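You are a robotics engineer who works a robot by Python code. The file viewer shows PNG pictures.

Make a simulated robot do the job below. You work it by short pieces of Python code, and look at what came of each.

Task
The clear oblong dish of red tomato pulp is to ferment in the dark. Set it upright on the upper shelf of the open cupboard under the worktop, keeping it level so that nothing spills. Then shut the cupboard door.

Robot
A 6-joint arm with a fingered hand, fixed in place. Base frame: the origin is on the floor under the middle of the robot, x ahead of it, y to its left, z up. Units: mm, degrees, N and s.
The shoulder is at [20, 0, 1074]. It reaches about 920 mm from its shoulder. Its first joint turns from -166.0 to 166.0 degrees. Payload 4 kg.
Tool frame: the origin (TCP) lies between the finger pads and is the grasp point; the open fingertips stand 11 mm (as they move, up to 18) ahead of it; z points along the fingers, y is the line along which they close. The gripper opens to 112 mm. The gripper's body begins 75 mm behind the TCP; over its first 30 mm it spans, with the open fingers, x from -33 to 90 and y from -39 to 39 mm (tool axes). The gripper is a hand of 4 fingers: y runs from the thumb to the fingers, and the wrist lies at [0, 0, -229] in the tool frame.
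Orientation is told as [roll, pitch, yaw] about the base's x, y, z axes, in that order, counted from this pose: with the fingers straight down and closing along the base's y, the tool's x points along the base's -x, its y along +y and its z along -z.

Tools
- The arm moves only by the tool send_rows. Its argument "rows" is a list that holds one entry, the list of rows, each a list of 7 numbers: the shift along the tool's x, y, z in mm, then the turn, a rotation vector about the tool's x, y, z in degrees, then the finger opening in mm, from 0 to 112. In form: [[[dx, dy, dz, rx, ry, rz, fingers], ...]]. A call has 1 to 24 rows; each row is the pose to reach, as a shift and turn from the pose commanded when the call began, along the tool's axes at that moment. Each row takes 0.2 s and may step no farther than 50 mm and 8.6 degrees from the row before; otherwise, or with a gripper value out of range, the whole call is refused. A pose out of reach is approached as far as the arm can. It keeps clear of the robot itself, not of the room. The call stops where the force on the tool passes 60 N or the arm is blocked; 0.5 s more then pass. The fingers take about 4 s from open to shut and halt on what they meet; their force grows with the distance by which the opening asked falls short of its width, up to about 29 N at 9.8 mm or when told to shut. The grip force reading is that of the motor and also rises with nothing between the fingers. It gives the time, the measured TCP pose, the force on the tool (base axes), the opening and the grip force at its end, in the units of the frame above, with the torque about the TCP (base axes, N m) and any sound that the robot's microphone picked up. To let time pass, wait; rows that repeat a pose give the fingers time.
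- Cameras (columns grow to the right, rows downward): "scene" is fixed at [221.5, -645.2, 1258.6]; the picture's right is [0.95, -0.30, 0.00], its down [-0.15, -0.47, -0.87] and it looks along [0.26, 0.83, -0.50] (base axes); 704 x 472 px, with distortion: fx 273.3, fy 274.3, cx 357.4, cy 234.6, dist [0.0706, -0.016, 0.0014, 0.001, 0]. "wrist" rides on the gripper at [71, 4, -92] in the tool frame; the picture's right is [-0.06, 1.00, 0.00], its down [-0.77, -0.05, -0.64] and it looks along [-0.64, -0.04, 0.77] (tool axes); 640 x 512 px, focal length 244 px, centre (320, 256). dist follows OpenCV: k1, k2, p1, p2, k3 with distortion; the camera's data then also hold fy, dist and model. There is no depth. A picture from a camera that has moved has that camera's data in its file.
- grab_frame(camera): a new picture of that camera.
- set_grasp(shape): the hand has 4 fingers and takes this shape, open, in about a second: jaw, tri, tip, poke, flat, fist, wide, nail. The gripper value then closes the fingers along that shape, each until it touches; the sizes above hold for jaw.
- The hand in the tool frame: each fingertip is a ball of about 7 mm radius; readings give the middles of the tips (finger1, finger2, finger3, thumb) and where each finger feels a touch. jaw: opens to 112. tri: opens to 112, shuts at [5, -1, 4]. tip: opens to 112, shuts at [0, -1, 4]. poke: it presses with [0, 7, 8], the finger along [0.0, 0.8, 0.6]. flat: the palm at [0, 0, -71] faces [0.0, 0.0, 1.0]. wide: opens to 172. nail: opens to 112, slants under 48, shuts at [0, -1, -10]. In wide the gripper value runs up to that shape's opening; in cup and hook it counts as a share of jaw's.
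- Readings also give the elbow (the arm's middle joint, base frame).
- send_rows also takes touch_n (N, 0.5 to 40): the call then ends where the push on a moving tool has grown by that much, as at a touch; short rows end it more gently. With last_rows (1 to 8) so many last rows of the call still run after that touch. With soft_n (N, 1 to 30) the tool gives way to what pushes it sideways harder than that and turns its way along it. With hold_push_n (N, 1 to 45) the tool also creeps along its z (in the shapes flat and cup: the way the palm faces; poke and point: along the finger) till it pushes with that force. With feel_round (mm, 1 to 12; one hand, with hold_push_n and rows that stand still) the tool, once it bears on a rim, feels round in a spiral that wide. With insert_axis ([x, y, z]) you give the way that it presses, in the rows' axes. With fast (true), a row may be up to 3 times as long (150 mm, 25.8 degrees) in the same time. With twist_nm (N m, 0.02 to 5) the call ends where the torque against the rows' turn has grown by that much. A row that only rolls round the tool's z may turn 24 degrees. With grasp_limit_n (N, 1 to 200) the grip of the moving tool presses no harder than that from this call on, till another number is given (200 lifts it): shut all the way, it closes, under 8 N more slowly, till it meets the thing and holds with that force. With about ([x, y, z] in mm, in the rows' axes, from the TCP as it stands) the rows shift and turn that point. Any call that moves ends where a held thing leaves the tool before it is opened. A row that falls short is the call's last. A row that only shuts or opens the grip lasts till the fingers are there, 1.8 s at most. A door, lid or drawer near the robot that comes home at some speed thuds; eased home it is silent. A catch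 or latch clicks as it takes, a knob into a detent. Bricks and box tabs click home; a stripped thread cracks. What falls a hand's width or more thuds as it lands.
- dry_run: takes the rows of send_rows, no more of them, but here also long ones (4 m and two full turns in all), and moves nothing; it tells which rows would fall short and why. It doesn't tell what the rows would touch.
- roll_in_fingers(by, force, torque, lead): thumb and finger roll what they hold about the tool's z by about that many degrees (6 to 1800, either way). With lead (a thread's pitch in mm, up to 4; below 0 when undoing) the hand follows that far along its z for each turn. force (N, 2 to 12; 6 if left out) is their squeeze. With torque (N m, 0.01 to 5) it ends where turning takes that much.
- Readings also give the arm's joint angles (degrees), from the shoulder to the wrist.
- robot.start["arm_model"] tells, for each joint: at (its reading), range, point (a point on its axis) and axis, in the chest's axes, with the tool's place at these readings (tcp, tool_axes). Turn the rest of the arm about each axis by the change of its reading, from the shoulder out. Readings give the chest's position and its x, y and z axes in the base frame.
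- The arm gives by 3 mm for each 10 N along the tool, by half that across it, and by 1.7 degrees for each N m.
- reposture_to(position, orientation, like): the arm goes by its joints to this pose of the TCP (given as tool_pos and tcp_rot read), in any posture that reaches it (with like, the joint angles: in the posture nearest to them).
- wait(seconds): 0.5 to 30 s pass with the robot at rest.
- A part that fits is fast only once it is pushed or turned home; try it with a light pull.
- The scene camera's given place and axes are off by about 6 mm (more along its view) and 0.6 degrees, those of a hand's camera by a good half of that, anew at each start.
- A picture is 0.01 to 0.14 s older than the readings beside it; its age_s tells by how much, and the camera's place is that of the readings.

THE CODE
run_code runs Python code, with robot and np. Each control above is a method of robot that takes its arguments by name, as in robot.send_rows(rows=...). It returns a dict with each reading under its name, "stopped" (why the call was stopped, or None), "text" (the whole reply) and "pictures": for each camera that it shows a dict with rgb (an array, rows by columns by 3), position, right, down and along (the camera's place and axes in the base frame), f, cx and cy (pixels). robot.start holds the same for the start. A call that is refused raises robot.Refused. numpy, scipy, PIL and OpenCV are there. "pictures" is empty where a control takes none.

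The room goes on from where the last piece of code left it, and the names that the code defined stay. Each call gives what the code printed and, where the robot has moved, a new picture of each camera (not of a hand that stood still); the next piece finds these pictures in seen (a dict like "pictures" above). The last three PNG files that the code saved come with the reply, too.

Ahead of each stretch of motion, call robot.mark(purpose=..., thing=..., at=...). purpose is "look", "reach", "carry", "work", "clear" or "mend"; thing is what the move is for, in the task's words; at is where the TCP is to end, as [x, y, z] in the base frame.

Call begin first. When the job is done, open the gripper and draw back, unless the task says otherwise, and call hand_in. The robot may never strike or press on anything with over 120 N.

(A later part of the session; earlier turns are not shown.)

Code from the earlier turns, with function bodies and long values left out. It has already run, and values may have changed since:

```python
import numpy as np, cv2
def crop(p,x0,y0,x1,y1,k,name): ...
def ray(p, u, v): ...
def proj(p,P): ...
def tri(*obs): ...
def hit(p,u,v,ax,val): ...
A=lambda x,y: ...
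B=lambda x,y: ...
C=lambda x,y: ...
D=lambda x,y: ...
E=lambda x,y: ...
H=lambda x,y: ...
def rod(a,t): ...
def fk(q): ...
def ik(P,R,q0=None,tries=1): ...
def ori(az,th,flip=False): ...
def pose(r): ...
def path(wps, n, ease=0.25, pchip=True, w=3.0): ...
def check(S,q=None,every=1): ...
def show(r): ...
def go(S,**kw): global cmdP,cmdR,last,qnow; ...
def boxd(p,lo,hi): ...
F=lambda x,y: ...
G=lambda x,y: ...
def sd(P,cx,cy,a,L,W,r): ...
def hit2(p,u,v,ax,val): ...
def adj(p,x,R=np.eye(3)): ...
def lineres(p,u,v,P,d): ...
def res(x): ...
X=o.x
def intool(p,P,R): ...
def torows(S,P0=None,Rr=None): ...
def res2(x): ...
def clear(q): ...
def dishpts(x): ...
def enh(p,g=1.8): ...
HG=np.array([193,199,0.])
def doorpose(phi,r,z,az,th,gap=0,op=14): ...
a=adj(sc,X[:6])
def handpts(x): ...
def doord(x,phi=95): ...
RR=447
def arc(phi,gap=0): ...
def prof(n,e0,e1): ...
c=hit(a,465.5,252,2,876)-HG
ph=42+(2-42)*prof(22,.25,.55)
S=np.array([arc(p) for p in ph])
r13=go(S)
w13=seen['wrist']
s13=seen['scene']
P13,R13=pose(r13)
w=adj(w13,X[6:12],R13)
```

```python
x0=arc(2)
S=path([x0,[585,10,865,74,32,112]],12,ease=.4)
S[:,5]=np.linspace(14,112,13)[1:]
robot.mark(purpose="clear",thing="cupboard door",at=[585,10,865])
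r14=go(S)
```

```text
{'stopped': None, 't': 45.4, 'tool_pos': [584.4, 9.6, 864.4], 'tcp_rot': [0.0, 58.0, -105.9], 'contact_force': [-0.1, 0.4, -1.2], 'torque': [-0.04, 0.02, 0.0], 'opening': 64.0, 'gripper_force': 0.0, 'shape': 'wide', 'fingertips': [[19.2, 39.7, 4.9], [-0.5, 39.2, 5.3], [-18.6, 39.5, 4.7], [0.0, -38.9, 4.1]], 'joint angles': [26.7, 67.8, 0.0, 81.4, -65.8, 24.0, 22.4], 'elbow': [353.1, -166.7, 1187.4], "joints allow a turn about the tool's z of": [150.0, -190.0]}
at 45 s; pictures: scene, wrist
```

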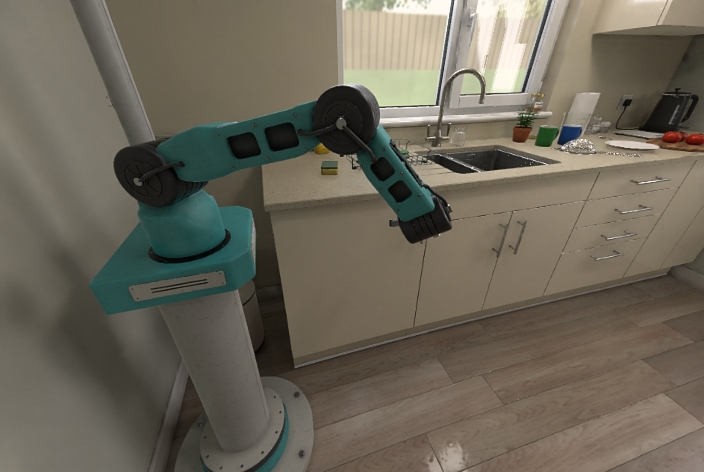

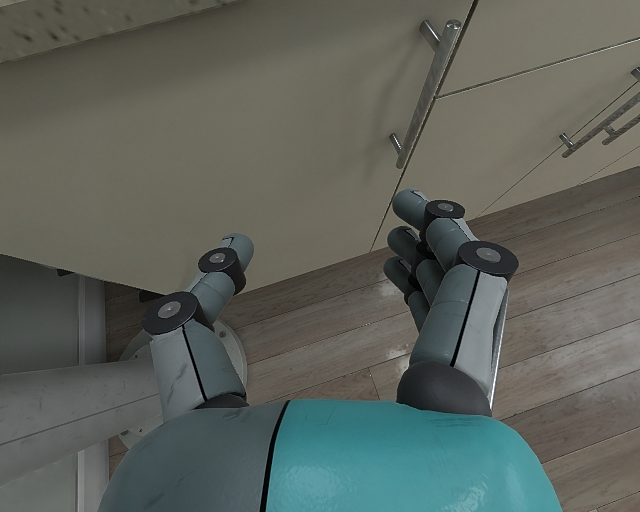

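```python
r=robot.wait(seconds=2);show(r)
```

```text
{'stopped': None, 't': 48.0, 'tool_pos': [584.4, 9.7, 864.3], 'tcp_rot': [0.0, 58.0, -105.9], 'contact_force': [-1.1, -0.3, -0.6], 'mean force': [0.08, 0.0, 0.1], 'torque': [-0.01, 0.05, -0.04], 'opening': 110.9, 'gripper_force': 0.1, 'shape': 'wide', 'fingertips': [[19.2, 63.1, 4.9], [0.1, 63.2, 4.8], [-18.9, 62.5, 4.0], [1.1, -64.2, 3.3]], 'joint angles': [26.7, 67.9, 0.0, 81.4, -65.8, 24.0, 22.4], 'elbow': [353.1, -166.7, 1187.4]}
at 48 s; pictures: scene, wrist
```

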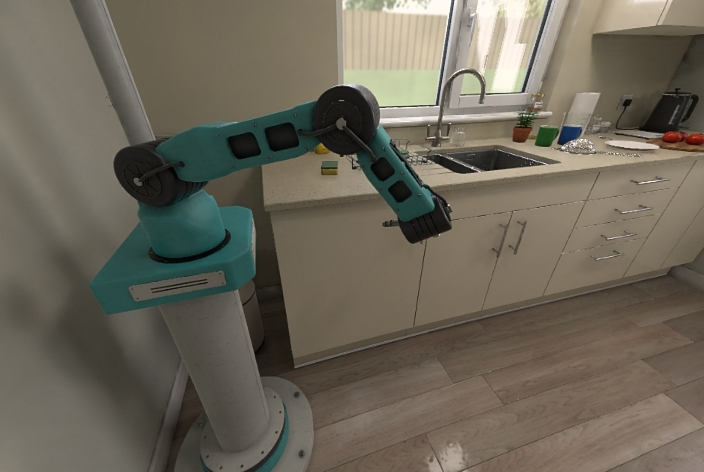

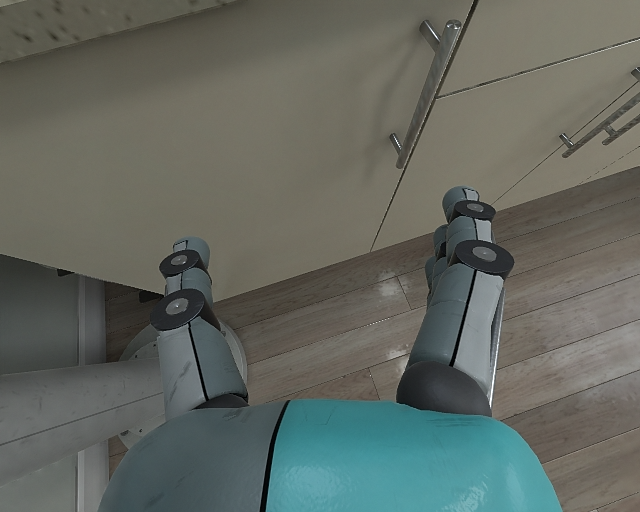

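Request:
hand_in()

```text
Handed in.
```

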